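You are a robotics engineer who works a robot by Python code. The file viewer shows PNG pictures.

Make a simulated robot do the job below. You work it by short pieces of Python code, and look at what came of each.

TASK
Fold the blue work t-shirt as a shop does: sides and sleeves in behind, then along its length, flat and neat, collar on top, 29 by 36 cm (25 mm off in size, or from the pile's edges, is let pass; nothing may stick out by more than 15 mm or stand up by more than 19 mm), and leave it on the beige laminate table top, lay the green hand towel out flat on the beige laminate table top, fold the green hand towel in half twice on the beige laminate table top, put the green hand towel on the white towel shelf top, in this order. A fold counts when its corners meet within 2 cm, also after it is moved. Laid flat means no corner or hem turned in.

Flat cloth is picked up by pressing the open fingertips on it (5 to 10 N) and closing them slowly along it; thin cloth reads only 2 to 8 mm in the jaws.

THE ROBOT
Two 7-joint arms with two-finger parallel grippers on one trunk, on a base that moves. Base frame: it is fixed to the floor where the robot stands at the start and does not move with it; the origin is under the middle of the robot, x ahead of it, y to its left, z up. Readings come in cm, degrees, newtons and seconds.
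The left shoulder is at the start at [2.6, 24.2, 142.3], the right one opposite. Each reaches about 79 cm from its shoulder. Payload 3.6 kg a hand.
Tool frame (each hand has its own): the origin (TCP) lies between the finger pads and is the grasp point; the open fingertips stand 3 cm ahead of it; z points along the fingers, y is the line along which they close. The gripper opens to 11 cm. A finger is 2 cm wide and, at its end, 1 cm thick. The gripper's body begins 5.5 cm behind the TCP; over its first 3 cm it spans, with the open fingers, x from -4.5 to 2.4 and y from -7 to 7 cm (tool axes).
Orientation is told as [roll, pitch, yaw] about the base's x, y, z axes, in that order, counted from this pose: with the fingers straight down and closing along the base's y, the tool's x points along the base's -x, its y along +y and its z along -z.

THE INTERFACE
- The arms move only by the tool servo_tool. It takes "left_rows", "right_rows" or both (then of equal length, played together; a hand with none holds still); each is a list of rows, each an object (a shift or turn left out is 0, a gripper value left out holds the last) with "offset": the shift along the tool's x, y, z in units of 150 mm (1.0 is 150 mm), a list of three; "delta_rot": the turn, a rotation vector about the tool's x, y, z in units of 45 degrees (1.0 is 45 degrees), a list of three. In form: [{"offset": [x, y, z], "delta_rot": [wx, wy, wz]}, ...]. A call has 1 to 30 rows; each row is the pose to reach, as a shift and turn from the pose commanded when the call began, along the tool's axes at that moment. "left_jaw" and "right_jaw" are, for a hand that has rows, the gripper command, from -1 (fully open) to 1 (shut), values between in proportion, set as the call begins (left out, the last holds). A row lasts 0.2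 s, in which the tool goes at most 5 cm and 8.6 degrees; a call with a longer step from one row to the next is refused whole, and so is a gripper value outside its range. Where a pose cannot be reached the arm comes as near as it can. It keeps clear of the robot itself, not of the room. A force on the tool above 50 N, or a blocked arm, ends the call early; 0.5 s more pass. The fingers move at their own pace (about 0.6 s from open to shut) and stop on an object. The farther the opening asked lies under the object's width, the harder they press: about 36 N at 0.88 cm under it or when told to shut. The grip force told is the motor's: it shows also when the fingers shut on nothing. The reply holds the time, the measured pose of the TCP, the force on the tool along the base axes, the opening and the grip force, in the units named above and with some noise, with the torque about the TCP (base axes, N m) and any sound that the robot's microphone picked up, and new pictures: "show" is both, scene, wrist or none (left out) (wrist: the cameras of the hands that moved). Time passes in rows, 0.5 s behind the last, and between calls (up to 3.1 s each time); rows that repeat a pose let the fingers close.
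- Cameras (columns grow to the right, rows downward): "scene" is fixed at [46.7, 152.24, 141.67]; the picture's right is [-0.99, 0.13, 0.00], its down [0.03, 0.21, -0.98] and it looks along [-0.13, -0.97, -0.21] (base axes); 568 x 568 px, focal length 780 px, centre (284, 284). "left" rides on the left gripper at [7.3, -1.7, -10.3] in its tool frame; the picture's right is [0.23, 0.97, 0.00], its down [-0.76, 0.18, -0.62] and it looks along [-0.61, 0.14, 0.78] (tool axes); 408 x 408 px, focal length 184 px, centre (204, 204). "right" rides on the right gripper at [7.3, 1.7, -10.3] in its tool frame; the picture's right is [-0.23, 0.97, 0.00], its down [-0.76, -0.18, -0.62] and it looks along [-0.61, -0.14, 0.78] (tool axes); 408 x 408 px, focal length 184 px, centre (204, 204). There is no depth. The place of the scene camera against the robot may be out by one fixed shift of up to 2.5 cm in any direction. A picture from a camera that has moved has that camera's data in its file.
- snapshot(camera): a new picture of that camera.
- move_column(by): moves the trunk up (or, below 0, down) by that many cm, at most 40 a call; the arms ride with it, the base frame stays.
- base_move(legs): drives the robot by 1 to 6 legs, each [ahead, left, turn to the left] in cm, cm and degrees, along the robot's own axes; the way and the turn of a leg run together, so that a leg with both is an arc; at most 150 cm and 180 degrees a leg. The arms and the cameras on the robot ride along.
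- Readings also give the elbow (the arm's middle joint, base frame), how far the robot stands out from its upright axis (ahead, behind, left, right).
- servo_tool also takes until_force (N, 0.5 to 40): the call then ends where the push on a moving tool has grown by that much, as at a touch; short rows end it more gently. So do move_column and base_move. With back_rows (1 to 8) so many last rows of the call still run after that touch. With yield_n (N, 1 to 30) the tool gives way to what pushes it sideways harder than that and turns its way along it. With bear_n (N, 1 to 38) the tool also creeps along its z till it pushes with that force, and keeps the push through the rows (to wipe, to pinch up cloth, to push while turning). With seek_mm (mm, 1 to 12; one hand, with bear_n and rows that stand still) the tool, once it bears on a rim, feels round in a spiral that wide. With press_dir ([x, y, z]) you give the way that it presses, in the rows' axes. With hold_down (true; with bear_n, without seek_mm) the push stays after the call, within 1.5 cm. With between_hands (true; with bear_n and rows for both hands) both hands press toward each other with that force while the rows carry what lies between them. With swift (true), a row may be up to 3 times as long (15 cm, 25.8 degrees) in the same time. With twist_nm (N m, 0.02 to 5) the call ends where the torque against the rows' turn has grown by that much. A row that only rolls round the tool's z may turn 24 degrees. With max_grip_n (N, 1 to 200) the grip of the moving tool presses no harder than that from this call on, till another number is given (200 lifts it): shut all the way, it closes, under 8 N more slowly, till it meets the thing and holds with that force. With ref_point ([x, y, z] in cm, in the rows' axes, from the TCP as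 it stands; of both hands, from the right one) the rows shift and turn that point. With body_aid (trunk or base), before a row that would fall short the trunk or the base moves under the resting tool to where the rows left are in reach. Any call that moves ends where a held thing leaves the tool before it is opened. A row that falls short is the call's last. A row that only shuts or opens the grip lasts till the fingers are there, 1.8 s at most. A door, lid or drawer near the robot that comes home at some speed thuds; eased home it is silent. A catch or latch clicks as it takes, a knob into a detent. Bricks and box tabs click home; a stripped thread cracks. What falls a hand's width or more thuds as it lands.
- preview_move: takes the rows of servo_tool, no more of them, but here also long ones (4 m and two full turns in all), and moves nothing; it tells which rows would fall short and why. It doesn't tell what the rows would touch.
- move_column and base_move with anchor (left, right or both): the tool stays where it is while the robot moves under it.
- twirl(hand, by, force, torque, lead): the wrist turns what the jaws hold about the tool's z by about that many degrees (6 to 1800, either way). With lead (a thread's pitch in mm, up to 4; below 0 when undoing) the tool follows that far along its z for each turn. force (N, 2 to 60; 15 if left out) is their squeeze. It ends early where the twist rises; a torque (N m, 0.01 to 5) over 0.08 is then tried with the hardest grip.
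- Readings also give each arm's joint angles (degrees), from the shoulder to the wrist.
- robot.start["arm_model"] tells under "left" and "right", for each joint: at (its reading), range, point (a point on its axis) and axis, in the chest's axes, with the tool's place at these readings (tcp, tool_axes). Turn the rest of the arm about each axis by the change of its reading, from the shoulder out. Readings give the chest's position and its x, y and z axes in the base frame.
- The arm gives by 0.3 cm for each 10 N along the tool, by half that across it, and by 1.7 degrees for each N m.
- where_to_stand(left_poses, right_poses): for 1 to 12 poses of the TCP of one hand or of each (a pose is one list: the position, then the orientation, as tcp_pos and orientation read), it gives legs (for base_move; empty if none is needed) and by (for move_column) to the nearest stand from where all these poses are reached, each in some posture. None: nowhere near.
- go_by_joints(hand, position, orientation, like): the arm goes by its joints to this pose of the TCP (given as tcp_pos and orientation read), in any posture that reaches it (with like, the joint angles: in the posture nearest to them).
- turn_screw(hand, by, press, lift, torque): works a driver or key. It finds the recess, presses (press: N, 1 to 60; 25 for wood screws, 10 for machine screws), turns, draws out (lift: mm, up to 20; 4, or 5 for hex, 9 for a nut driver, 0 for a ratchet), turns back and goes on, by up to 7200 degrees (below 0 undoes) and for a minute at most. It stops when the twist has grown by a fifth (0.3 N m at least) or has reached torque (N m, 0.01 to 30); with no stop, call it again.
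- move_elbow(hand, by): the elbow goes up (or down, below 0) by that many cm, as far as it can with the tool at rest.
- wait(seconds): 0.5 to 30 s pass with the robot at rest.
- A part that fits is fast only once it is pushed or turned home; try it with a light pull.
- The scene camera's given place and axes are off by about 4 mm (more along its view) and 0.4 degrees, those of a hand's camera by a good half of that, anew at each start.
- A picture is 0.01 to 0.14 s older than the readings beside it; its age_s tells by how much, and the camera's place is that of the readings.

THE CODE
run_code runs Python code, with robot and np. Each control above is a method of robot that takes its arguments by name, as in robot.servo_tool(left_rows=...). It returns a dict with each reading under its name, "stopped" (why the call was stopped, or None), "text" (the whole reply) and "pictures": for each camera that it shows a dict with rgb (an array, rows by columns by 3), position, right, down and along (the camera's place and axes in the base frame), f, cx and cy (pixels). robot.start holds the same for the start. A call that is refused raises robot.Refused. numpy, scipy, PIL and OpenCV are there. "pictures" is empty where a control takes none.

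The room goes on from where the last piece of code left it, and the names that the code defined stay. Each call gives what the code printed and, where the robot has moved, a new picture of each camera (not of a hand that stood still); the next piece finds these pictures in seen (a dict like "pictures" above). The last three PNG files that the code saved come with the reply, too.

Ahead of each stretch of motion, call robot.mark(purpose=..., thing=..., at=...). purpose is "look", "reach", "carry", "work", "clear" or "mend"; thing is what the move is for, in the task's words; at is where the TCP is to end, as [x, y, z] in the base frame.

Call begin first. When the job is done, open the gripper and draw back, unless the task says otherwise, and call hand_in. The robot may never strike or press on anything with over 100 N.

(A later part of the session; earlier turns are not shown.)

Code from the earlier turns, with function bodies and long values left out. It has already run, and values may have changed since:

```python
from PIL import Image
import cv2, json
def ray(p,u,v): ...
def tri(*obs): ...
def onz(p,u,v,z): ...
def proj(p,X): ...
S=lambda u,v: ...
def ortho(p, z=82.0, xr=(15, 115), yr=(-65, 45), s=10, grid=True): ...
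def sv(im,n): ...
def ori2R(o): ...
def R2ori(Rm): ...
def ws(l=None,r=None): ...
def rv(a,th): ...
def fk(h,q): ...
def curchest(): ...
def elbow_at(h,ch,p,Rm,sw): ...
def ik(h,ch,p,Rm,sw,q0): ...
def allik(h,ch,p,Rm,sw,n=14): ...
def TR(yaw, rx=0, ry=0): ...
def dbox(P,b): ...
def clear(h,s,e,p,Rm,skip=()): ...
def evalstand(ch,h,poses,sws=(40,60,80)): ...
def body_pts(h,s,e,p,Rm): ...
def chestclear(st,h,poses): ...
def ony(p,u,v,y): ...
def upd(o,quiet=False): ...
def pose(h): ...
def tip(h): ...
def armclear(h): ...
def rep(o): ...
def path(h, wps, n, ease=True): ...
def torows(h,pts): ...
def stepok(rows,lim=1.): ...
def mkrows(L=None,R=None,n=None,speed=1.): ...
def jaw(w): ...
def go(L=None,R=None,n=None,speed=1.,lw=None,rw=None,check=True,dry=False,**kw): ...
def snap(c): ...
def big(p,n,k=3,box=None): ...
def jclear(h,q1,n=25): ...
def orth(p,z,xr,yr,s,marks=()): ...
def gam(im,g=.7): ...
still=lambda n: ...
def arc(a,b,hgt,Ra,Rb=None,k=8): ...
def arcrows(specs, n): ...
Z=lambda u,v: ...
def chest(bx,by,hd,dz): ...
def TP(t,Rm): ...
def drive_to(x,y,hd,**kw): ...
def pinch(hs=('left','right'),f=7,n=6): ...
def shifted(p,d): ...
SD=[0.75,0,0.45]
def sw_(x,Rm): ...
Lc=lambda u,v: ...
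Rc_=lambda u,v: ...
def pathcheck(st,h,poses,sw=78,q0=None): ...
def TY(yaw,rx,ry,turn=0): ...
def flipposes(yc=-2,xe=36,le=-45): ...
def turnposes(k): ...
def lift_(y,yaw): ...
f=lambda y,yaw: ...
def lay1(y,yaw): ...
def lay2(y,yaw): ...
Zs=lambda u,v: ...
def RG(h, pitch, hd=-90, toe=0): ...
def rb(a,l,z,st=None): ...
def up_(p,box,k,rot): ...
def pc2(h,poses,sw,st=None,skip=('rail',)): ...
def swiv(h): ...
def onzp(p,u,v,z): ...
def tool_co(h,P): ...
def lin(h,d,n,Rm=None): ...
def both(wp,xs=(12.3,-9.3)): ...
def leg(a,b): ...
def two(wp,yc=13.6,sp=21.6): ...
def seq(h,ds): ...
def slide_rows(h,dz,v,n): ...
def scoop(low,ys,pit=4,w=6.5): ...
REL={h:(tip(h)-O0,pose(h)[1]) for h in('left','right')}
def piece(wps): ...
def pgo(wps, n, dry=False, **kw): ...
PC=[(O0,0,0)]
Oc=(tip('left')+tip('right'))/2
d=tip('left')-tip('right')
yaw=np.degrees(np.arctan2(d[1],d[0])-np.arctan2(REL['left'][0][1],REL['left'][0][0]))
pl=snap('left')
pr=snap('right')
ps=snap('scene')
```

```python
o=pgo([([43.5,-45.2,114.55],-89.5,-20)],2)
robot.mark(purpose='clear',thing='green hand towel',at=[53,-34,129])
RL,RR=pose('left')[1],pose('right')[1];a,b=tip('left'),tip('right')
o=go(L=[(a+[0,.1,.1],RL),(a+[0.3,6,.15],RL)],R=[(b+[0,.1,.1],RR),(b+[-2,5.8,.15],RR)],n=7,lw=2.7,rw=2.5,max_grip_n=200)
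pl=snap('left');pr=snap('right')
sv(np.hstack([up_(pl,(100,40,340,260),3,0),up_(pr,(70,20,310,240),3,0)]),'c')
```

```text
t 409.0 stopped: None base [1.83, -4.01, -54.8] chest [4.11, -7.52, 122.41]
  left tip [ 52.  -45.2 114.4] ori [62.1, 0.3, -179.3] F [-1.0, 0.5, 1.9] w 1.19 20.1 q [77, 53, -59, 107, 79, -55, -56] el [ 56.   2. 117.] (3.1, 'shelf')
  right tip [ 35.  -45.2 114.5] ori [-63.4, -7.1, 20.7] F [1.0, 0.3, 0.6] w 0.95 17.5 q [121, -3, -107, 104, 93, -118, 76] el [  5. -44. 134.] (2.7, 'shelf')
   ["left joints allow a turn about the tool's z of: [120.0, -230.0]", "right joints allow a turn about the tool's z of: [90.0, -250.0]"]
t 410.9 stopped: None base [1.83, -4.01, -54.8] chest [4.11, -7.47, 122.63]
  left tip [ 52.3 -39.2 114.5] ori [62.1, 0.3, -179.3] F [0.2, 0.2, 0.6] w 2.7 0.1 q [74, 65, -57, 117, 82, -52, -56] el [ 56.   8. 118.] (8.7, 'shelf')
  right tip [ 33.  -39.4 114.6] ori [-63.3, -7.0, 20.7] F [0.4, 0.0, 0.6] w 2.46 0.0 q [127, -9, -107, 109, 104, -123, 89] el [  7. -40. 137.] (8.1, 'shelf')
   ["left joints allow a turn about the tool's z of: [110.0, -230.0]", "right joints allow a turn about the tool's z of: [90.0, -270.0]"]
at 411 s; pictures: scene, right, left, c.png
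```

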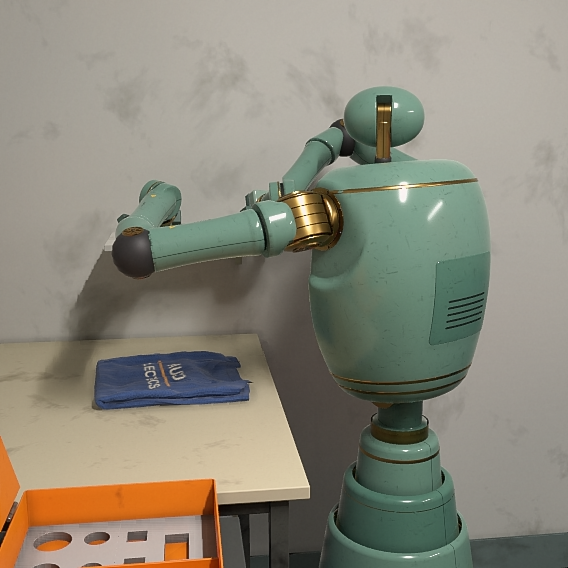

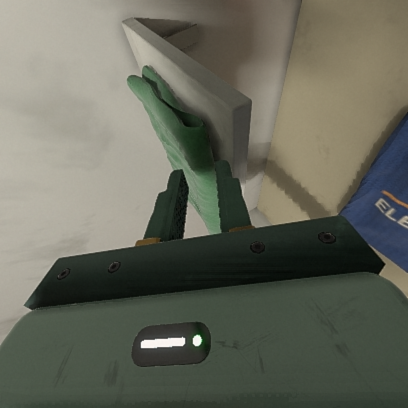

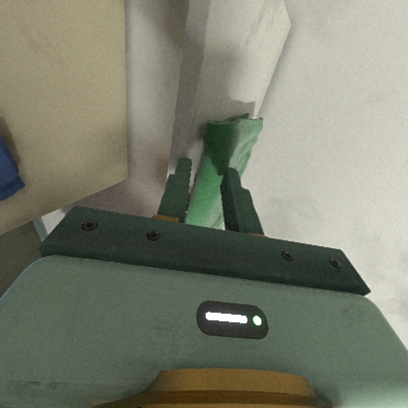

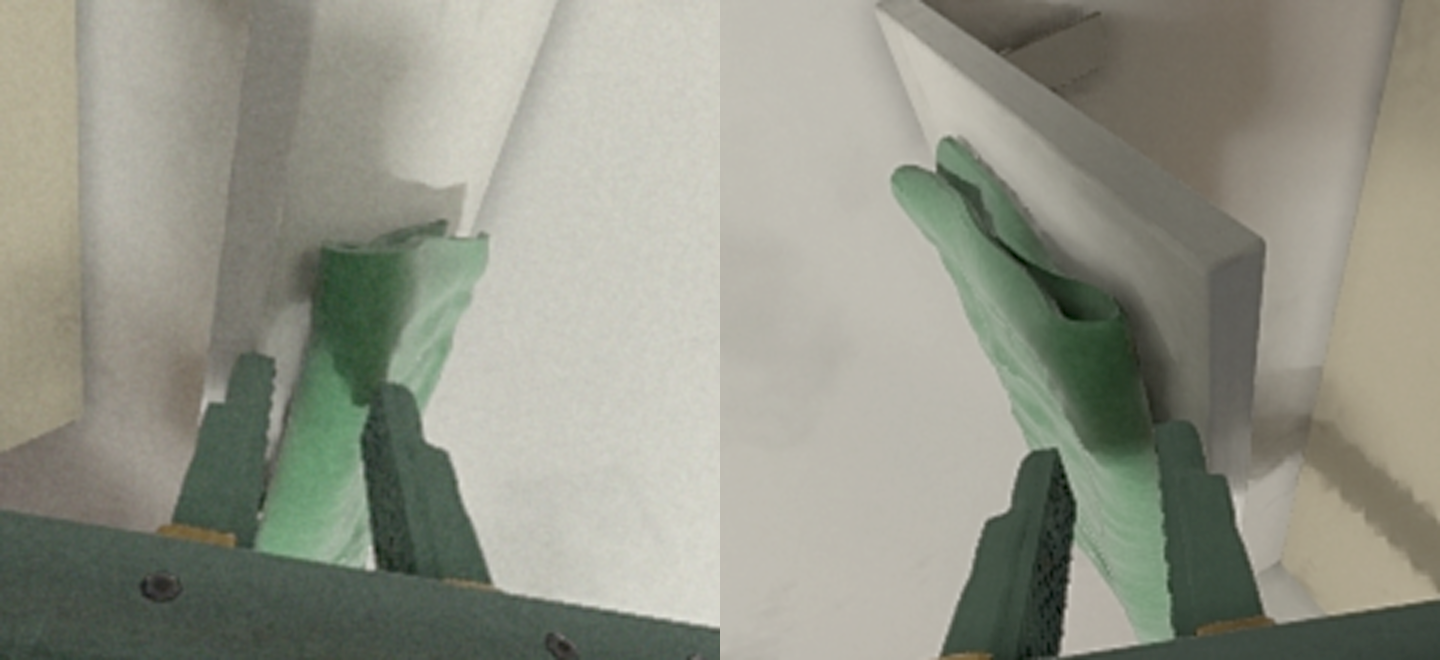

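```python
o=go(L=[([53,-38.5,118.5],RG('left',-33)),([55.5,-42,125],RG('left',-52))],R=[([32,-38.7,118.5],RG('right',-33,-90,22)),([30,-42,125],RG('right',-52,-90,22))],n=8)
pl=snap('left');pr=snap('right')
sv(np.hstack([orth(pl,113,(25,65),(-65,-35),20),orth(pr,113,(25,65),(-65,-35),20)]),'o')
sv(up_(pl,(100,60,300,240),5,0),'l');sv(up_(pr,(110,50,310,230),5,0),'r')
```

```text
t 412.9 stopped: None base [1.83, -4.01, -54.8] chest [4.12, -7.51, 122.53]
  left tip [ 55.5 -42.  125. ] ori [38.0, 0.0, 179.7] F [-0.4, 0.1, 0.3] w 2.7 0.0 q [105, 44, -64, 82, 120, -101, -54] el [ 55.  -4. 127.] (16.9, 'shelf')
  right tip [ 30.  -42.1 125.1] ori [-37.8, -0.1, 22.1] F [0.4, 0.1, 0.0] w 2.46 0.0 q [130, 6, -87, 95, 130, -125, 53] el [  0. -44. 140.] (11.4, 'wall')
   ["left joints allow a turn about the tool's z of: [130.0, -240.0]", "right joints allow a turn about the tool's z of: [150.0, -250.0]"]
at 413 s; pictures: scene, right, left, o.png, l.png, r.png
```

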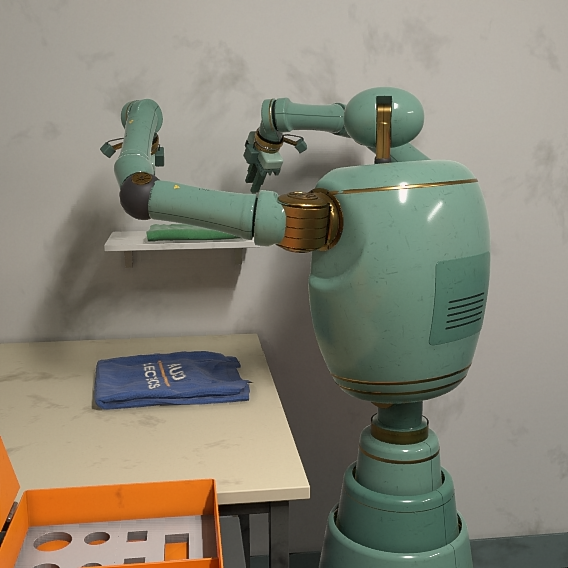

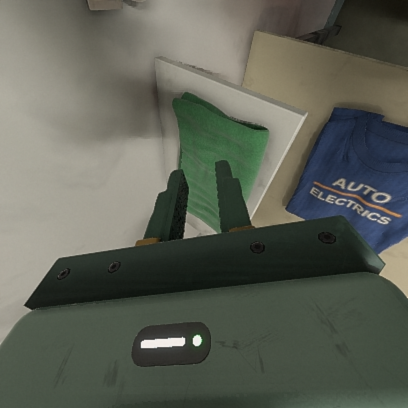

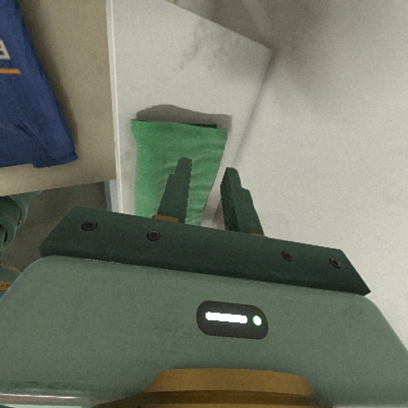

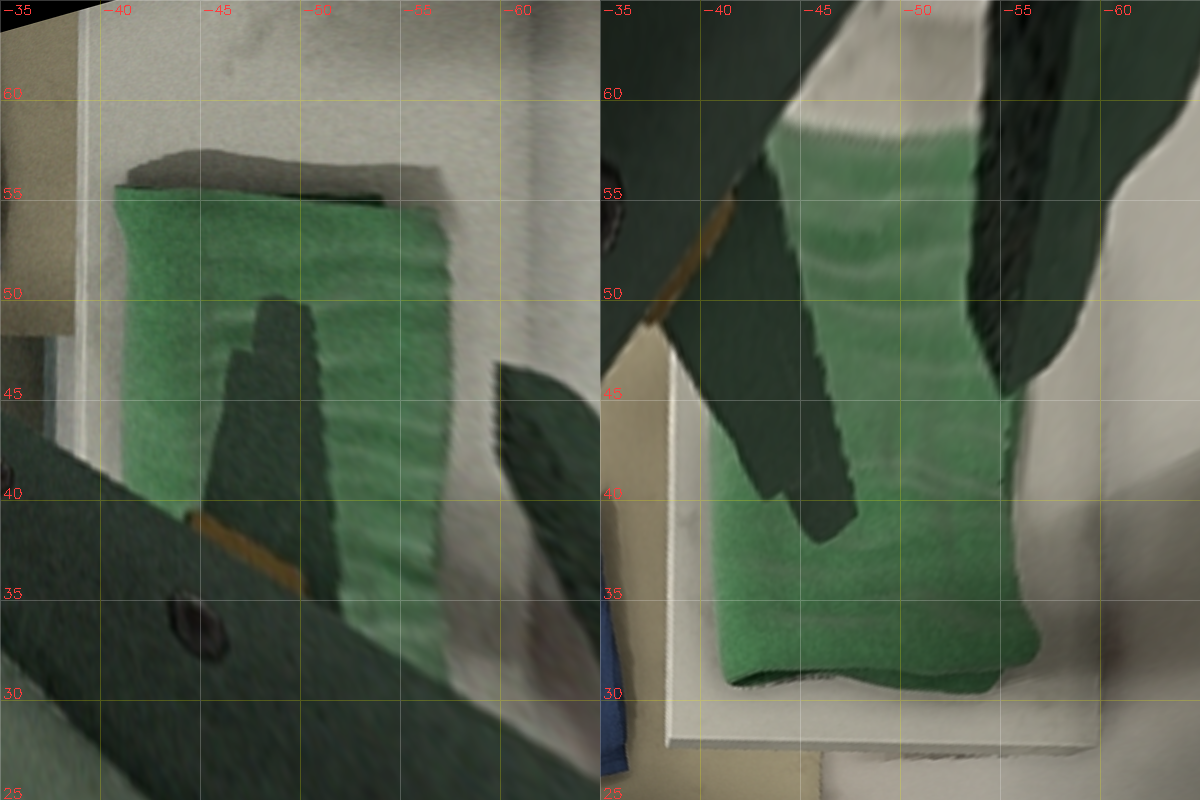

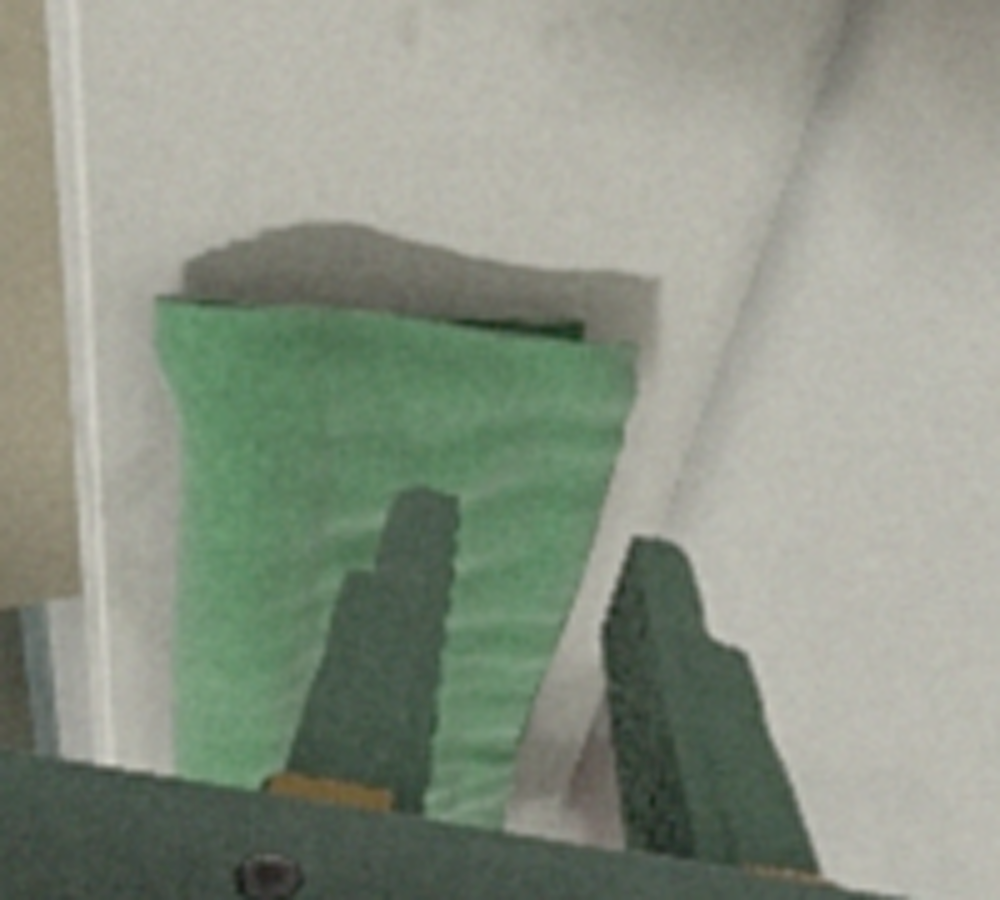

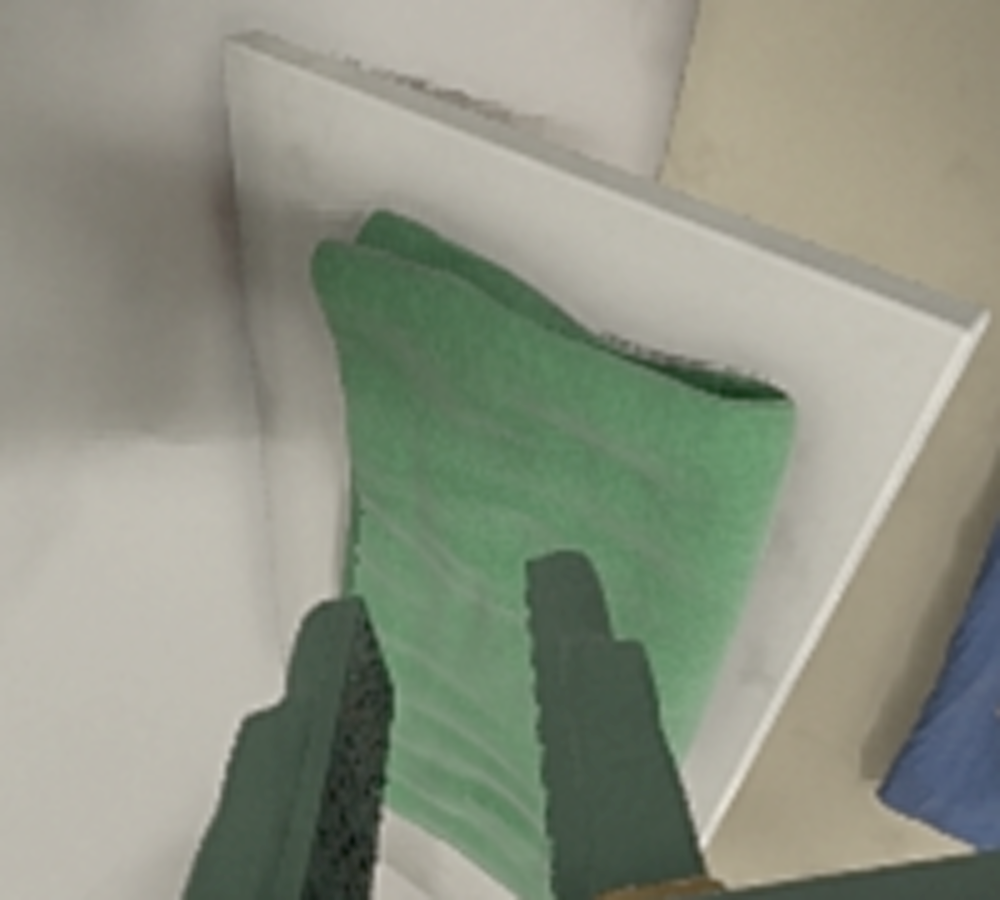

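```python
def camat(pic,h,tipp,ori):
    p,Rm=pose(h);R2=ori2R(ori);p2=np.array(tipp)-3*R2[:,2];q=dict(pic)
    q['position']=p2+R2@(Rm.T@(np.array(pic['position'])-p))
    for k in('right','down','along'): q[k]=R2@(Rm.T@np.array(pic[k]))
    return q
PL3,PR3=pl,pr
pl_low=camat(pl,'left',[52.3,-39.2,114.5],[62.1,0.3,-179.3]);pr_low=camat(pr,'right',[33.0,-39.4,114.6],[-63.3,-7.0,20.7])
print('L bottom',tri((pl_low,248.5,114),(pl,100+584/5,60+323/5)))
print('L top',tri((pl_low,262.7,118.5),(pl,100+637/5,60+346/5)))
print('R bottom',tri((pr_low,70+(947-720)/3,20+138/3),(pr,110+378/5,50+212/5)))
print('R top',tri((pr_low,70+(897-720)/3,20+170/3),(pr,110+320/5,50+243/5)))
acc=np.mean([snap('left')['rgb'].astype(float) for i in range(12)],0)
im=acc[110:150,195:245];im=(im-im.min())/(im.max()-im.min())
sv(cv2.resize((255*im**.8).astype(np.uint8),None,fx=20,fy=20,interpolation=cv2.INTER_CUBIC),'l')
ps=snap('scene');big(ps,'s',10,(130,210,250,255))
```

```text
L bottom (array([ 55.3, -54.2, 112.9]), [0.08, 0.08])
L top (array([ 55.3, -54.7, 114.8]), [0.05, 0.05])
R bottom (array([ 30.6, -55. , 112.3]), [0.16, 0.16])
R top (array([ 31. , -55.2, 114.5]), [0.14, 0.14])
at 413 s; pictures: l.png, s.png
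```

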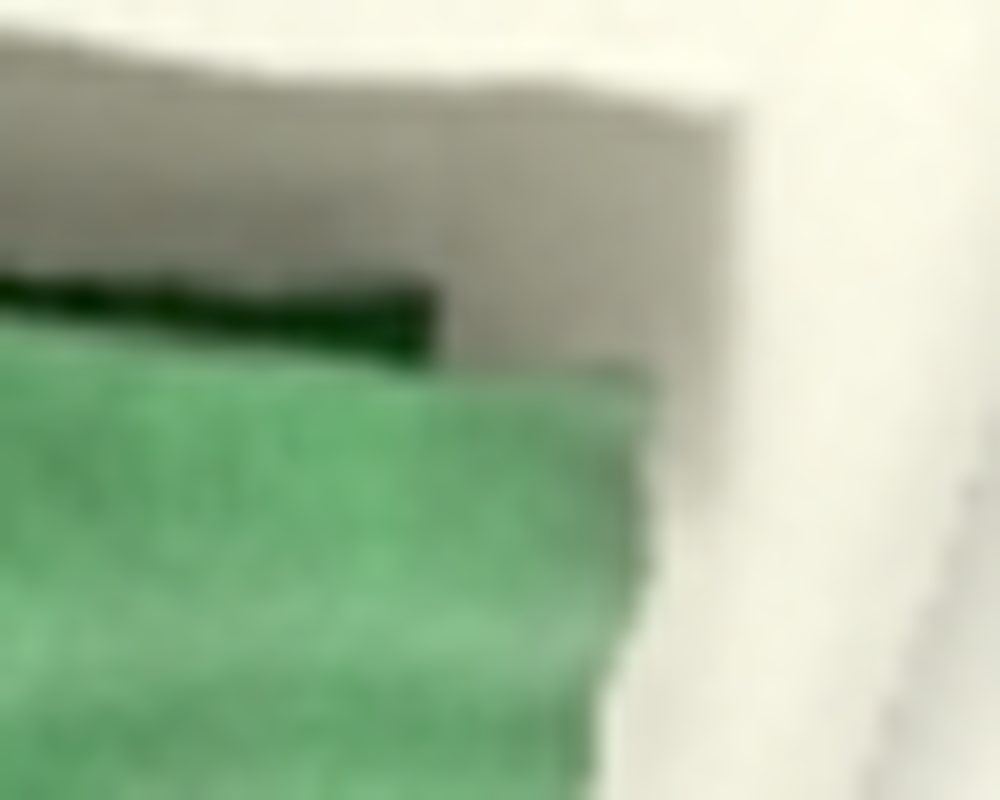

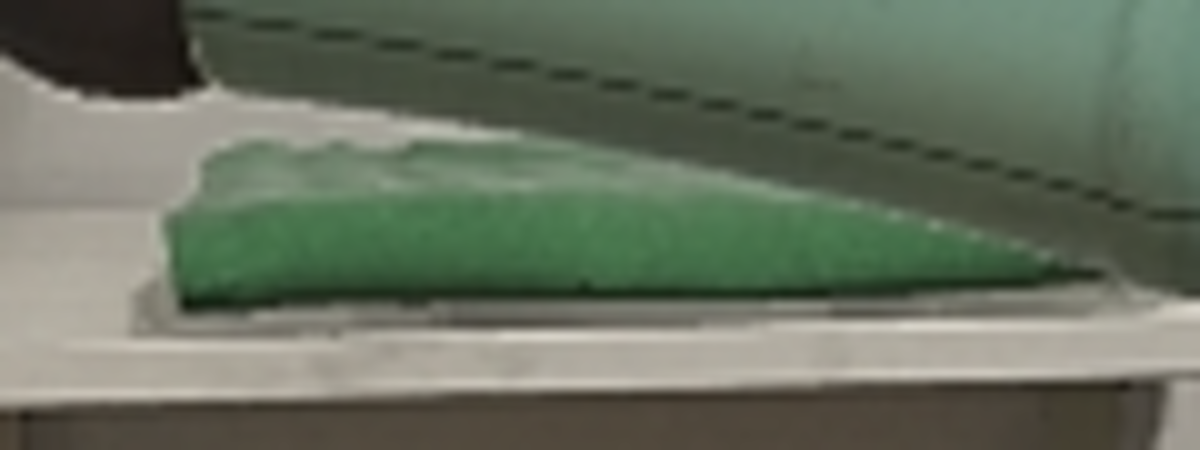

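```python
c=np.array(Image.open('c.png'))
im=c[195:285,390:510].astype(float);im=(im-im.min())/(im.max()-im.min())
sv(cv2.resize((255*im).astype(np.uint8),None,fx=9,fy=9,interpolation=cv2.INTER_CUBIC),'z')
pss=shifted(ps,SD)
print('shelf front-left corner etc',onzp(pl,100+655/5,60+278/5,112.2))
print('top corner w scene',tri((pl_low,262.7,118.5),(pl,100+637/5,60+346/5),(pss,150.3,226.2)))
print('shelf back corner',tri((pl,271,50),(pl_low,289,26)))
```

```text
shelf front-left corner etc [ 56.4 -57.6 112.2]
top corner w scene (array([ 55.5, -54.6, 114.7]), [0.21, 0.31, 0.51])
shelf back corner (array([ 65.8, -61.7, 112.4]), [0.01, 0.01])
at 413 s; pictures: z.png
```

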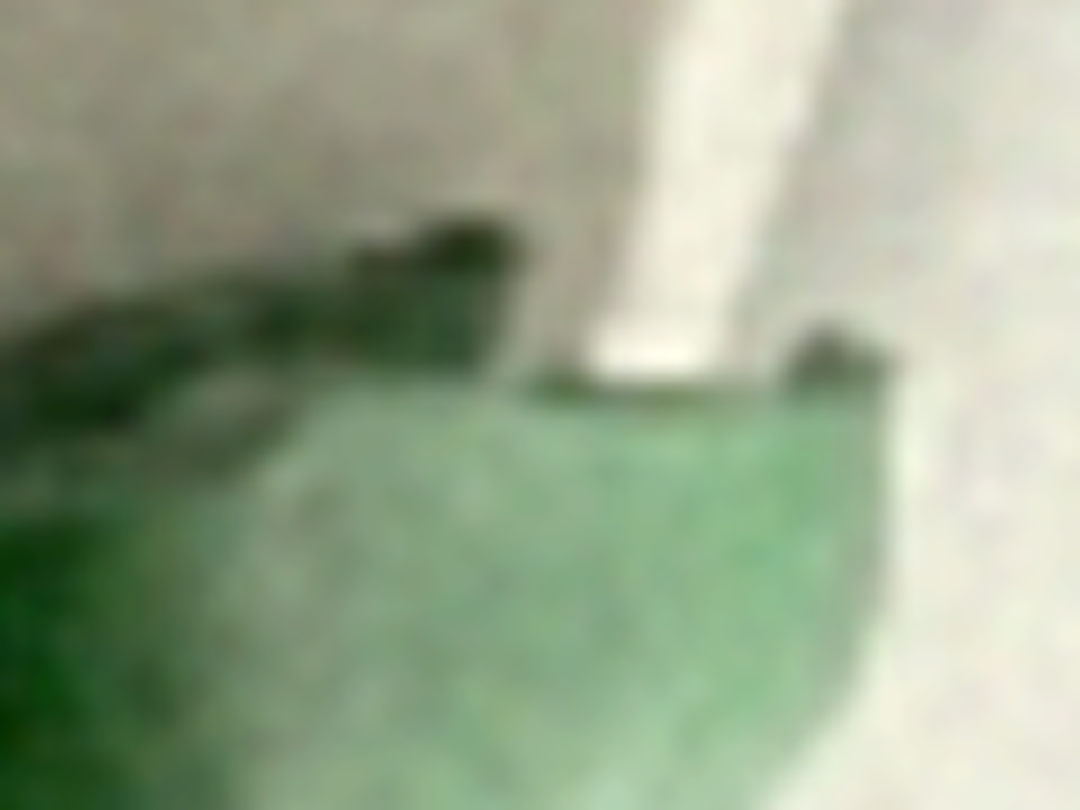

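```python
robot.mark(purpose='work',thing='green hand towel',at=[53.4,-51.6,116.7])
PT=RG('left',-55)
o=go(L=[([54,-50,120.5],PT),([53.4,-53.4,116.4],PT)],n=7,lw=0.3)
o=upd(robot.servo_tool(left_rows=lin('left',[0,0,-2.6],7,PT),until_force=3))
pl=snap('left');sv(up_(pl,(130,80,310,240),5,0),'l')
```

```text
t 414.7 stopped: None base [1.83, -4.01, -54.8] chest [4.13, -7.5, 122.53]
  left tip [ 53.4 -53.4 116.3] ori [34.9, -0.1, 180.0] F [-0.4, 0.2, 0.4] w 0.38 0.0 q [98, 24, -67, 60, 106, -91, -63] el [ 50. -14. 124.] (6.8, 'wall')
  right tip [ 30.  -42.  125.1] ori [-38.0, 0.0, 22.1] F [0.0, -0.1, 0.2] w 2.46 0.1 q [130, 6, -87, 95, 130, -125, 53] el [  0. -44. 140.] (11.4, 'wall')
   ["left joints allow a turn about the tool's z of: [110.0, -240.0]"]
t 416.7 stopped: stopped in row 7 (left hand): the force on the tool changed by as much as was asked; the commanded pose now lies on the row's line, as far along as the tool got base [1.83, -4.01, -54.9] chest [4.12, -7.48, 122.53]
  left tip [ 53.5 -53.4 114.5] ori [35.0, -0.2, 180.0] F [-0.4, 0.3, 2.8] w 0.35 0.1 q [96, 25, -67, 61, 105, -89, -64] el [ 50. -14. 123.] (5.6, 'shelf')
  right tip [ 30.  -42.  125.1] ori [-38.0, 0.0, 22.1] F [0.1, -0.3, 0.3] w 2.46 0.0 q [130, 6, -87, 95, 130, -125, 53] el [  0. -44. 140.] (11.4, 'wall')
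   ["left joints allow a turn about the tool's z of: [110.0, -240.0]", "stopped in row 7 (left hand): the force on the tool changed by as much as was asked; the commanded pose now lies on the row's line, as far along as the tool got"]
at 417 s; pictures: scene, left, l.png
```

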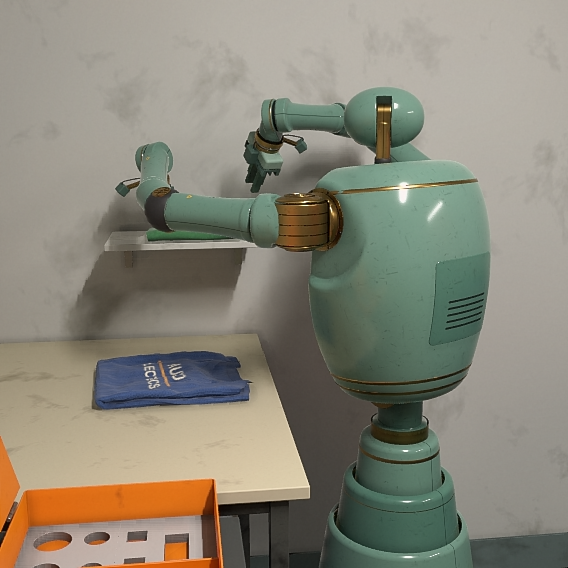

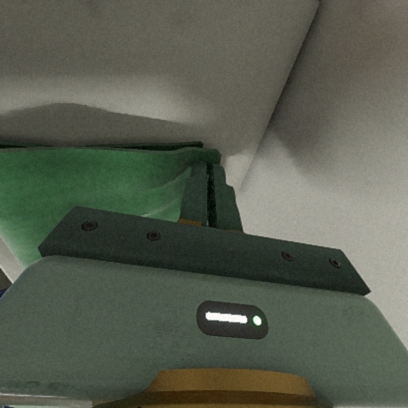

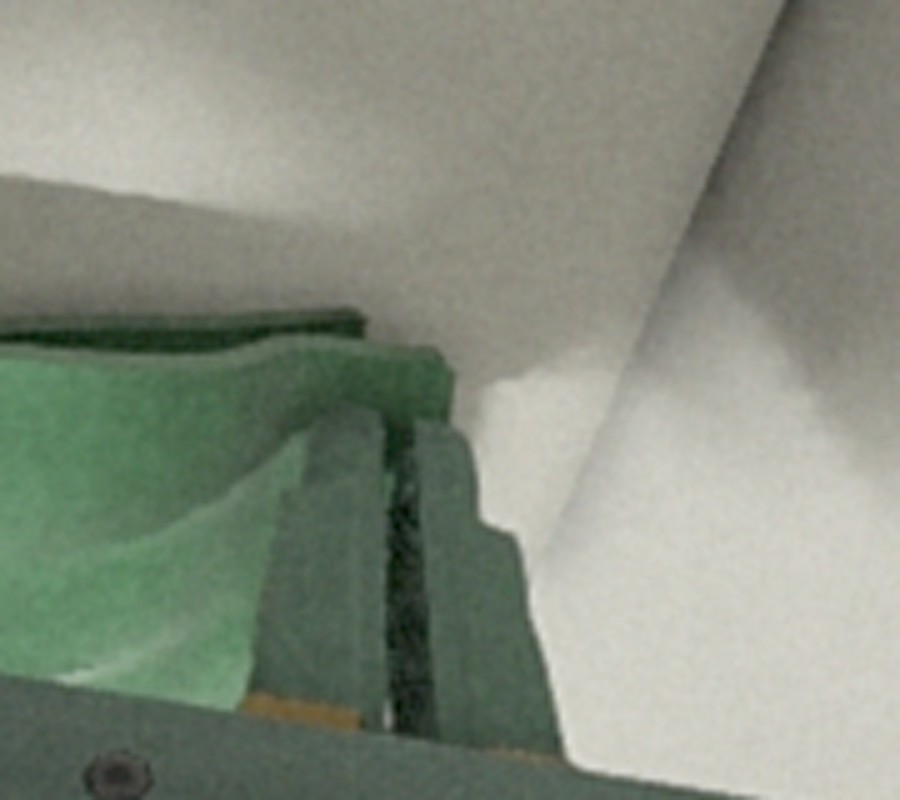

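```python
robot.mark(purpose='clear',thing='green hand towel',at=[55.5,-40,127.5])
PLp=pl
o=go(L=[([53.5,-53.4,118],PT)],n=3)
PA=snap('left')
o=go(L=[([55.5,-42,125],RG('left',-52))],n=6,lw=7)
PB=snap('left');ps=snap('scene')
sv(up_(PA,(130,80,290,210),6,0),'l');sv(up_(PB,(120,80,280,210),6,0),'r');big(ps,'s',10,(130,210,250,255))
```

```text
t 417.7 stopped: None base [1.83, -4.01, -54.8] chest [4.14, -7.51, 122.53]
  left tip [ 53.5 -53.3 118. ] ori [34.9, 0.4, 180.0] F [-0.2, 0.3, 0.5] w 0.38 0.1 q [100, 23, -66, 58, 107, -94, -63] el [ 50. -14. 125.] (6.8, 'wall')
  right tip [ 30.  -42.1 125.1] ori [-38.0, 0.0, 22.1] F [0.0, -0.1, 0.2] w 2.46 0.0 q [130, 6, -87, 95, 130, -125, 53] el [  0. -44. 140.] (11.4, 'wall')
   ["left joints allow a turn about the tool's z of: [110.0, -240.0]"]
t 419.4 stopped: None base [1.83, -4.01, -54.9] chest [4.14, -7.49, 122.53]
  left tip [ 55.5 -41.9 124.9] ori [38.2, 0.0, -179.8] F [0.0, 0.0, 0.4] w 6.94 0.1 q [103, 44, -62, 82, 119, -102, -53] el [ 55.  -4. 127.] (16.8, 'shelf')
  right tip [ 30.  -42.1 125.1] ori [-38.0, 0.0, 22.1] F [0.2, 0.2, 0.5] w 2.46 0.0 q [130, 6, -87, 95, 130, -125, 53] el [  0. -44. 140.] (11.4, 'wall')
   ["left joints allow a turn about the tool's z of: [130.0, -240.0]"]
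at 419 s; pictures: scene, left, l.png, r.png, s.png
```

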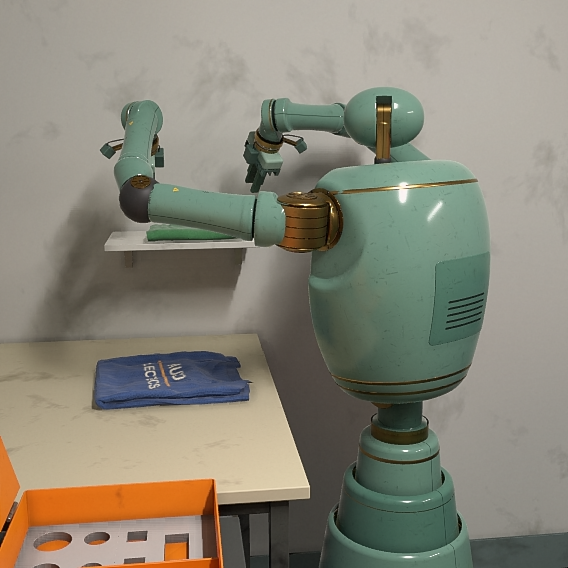

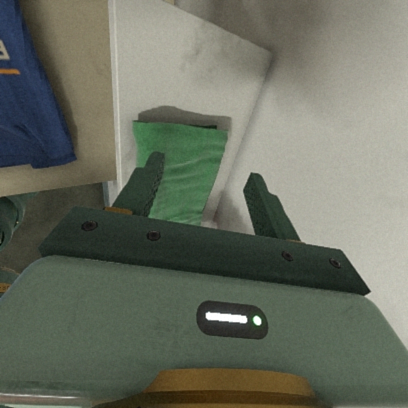

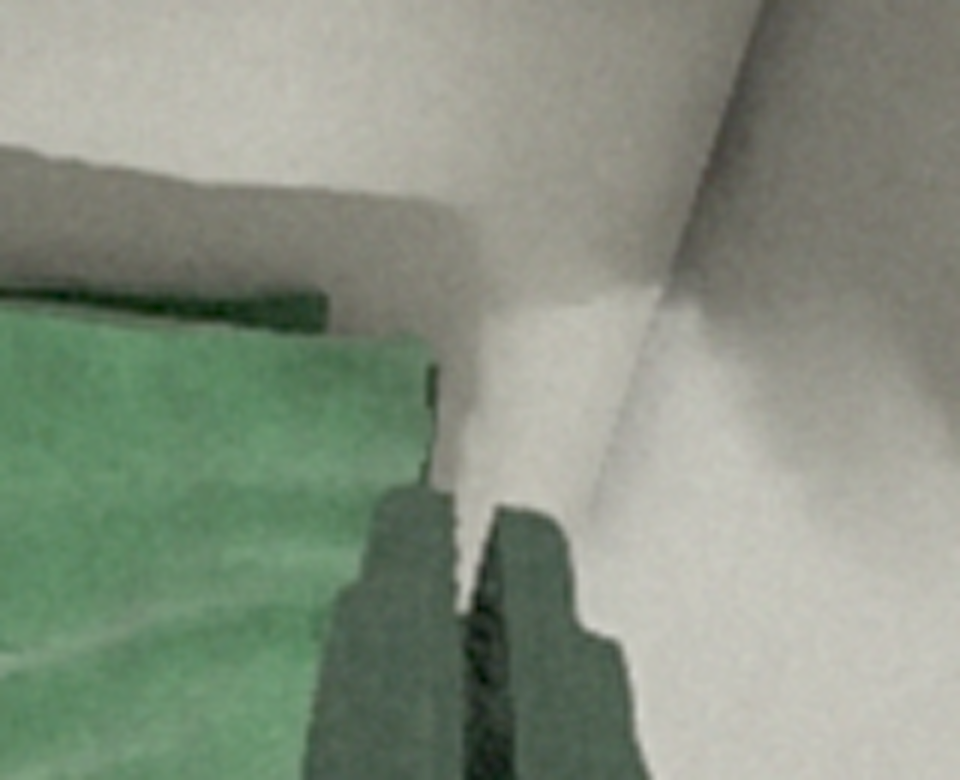

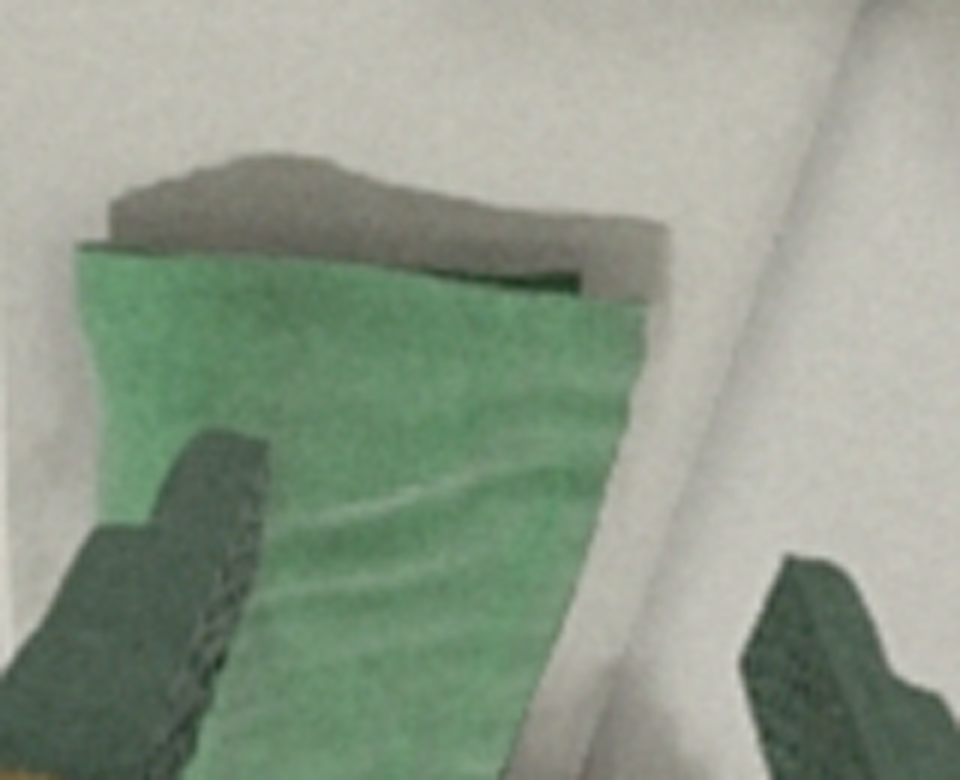

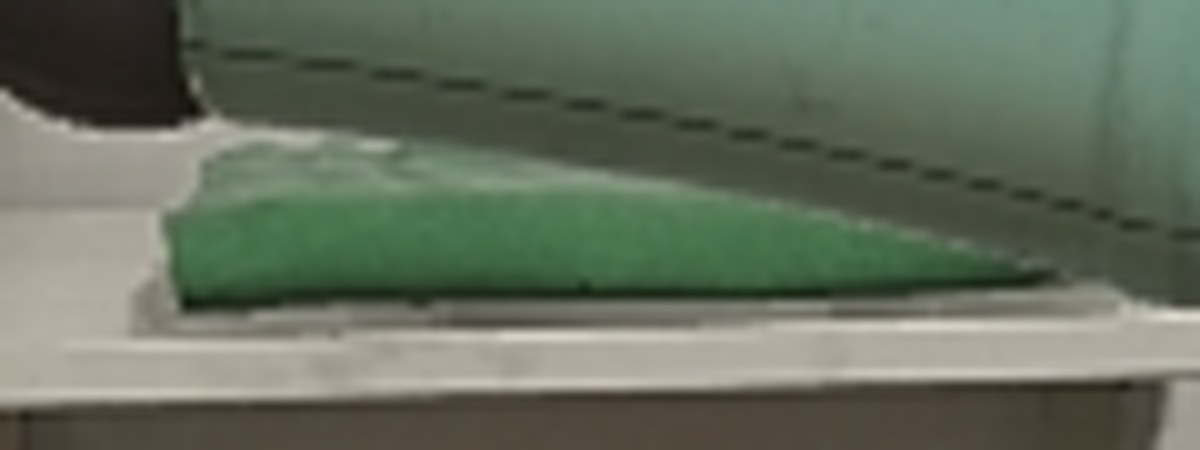

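```python
b=tri((PA,130+329/6,80+291/6),(PB,120+581/6,80+272/6));t=tri((PA,130+432/6,80+337/6),(PB,120+645/6,80+303/6))
print(b,t,np.linalg.norm(b[0]-t[0]))
b=tri((PA,130+329/6,80+291/6),(PB,120+581/6,80+272/6),(pl_low,248.5,114));print(b)
print('pressed top',onzp(PLp,130+440/5,80+347/5,114.2),'bottom',onzp(PLp,130+364/5,80+315/5,112.9))
```

```text
(array([ 55.3, -54.3, 112.6]), [0.05, 0.05]) (array([ 55.1, -55.4, 114.1]), [0.1, 0.1]) 1.870828693386971
(array([ 55.4, -54.2, 112.9]), [0.06, 0.06, 0.01])
pressed top [ 55.6 -54.4 114.2] bottom [ 55.5 -53.9 112.9]
at 419 s; pictures: none, as the robot has not moved
```

```python
robot.mark(purpose='clear',thing='green hand towel',at=[40,-20,127])
o=upd(robot.base_move(legs=[[-24,0,0]]))
ps=snap('scene');pss=shifted(ps,SD);pl=snap('left');pr=snap('right')
big(ps,'s',4,(70,200,320,430))
sv(np.hstack([orth(pl,84,(25,75),(-45,0),13),orth(pss,84,(25,75),(-45,0),13)]),'o')
```

```text
t 421.2 stopped: None base [-12.06, 16.0, -55.2] chest [-9.68, 12.37, 122.51]
  left tip [ 41.7 -22.1 124.8] ori [38.1, -0.1, -179.8] F [-0.4, -0.1, 0.4] w 6.94 0.2 q [104, 43, -62, 82, 119, -102, -53] el [ 41.  16. 127.] (28.1, 'shelf')
  right tip [ 16.1 -22.2 125.1] ori [-37.9, 0.0, 22.0] F [0.3, -0.3, 0.5] w 2.46 0.0 q [130, 6, -87, 95, 130, -125, 53] el [-14. -24. 140.] (27.4, 'rail')
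at 421 s; pictures: scene, right, left, s.png, o.png
```

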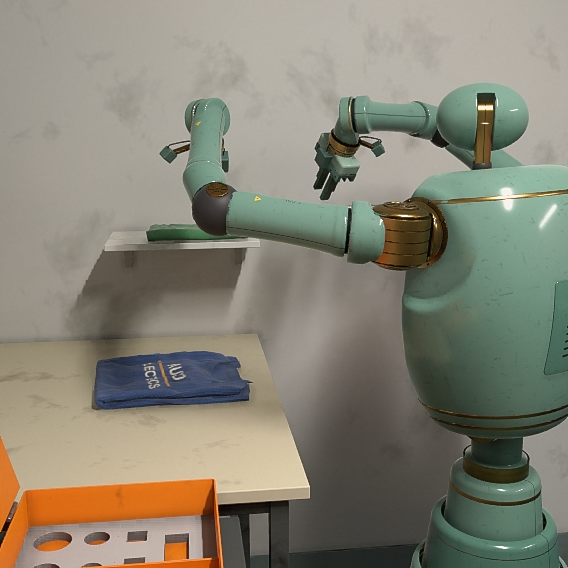

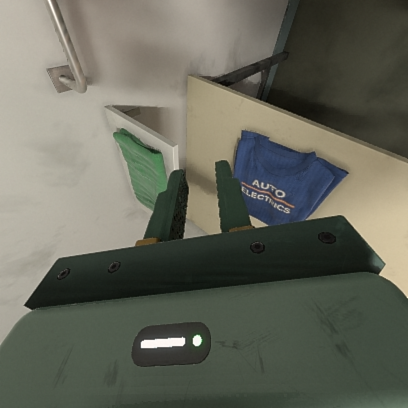

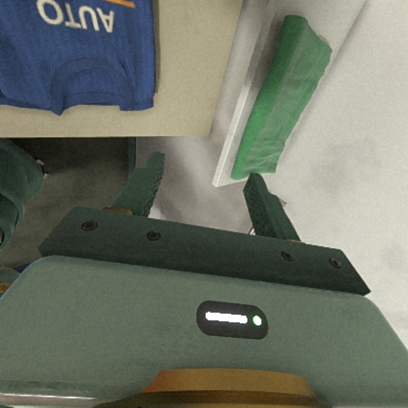

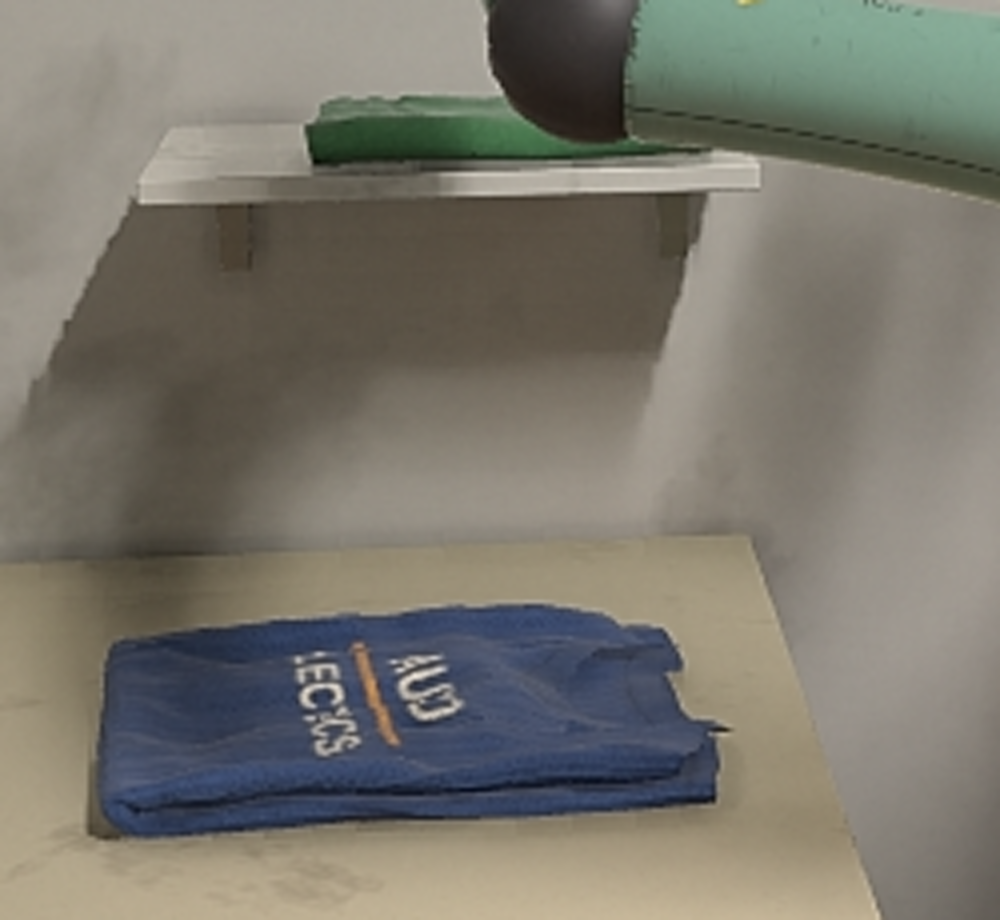

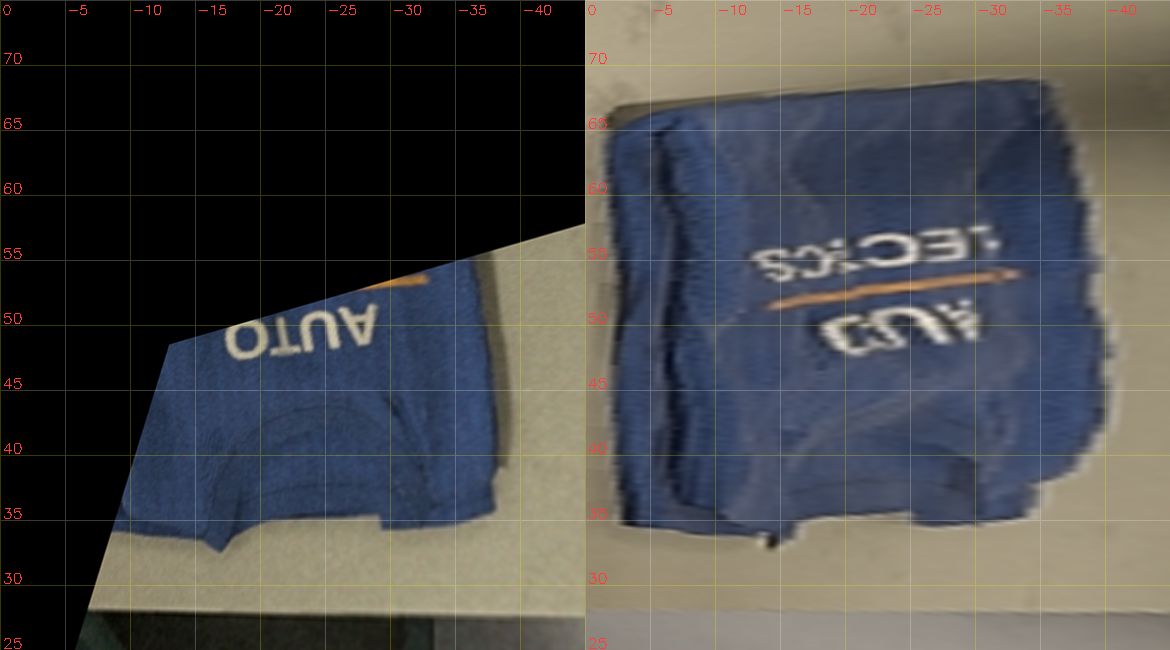

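Request:
hand_in()

```text
Handed in.
```

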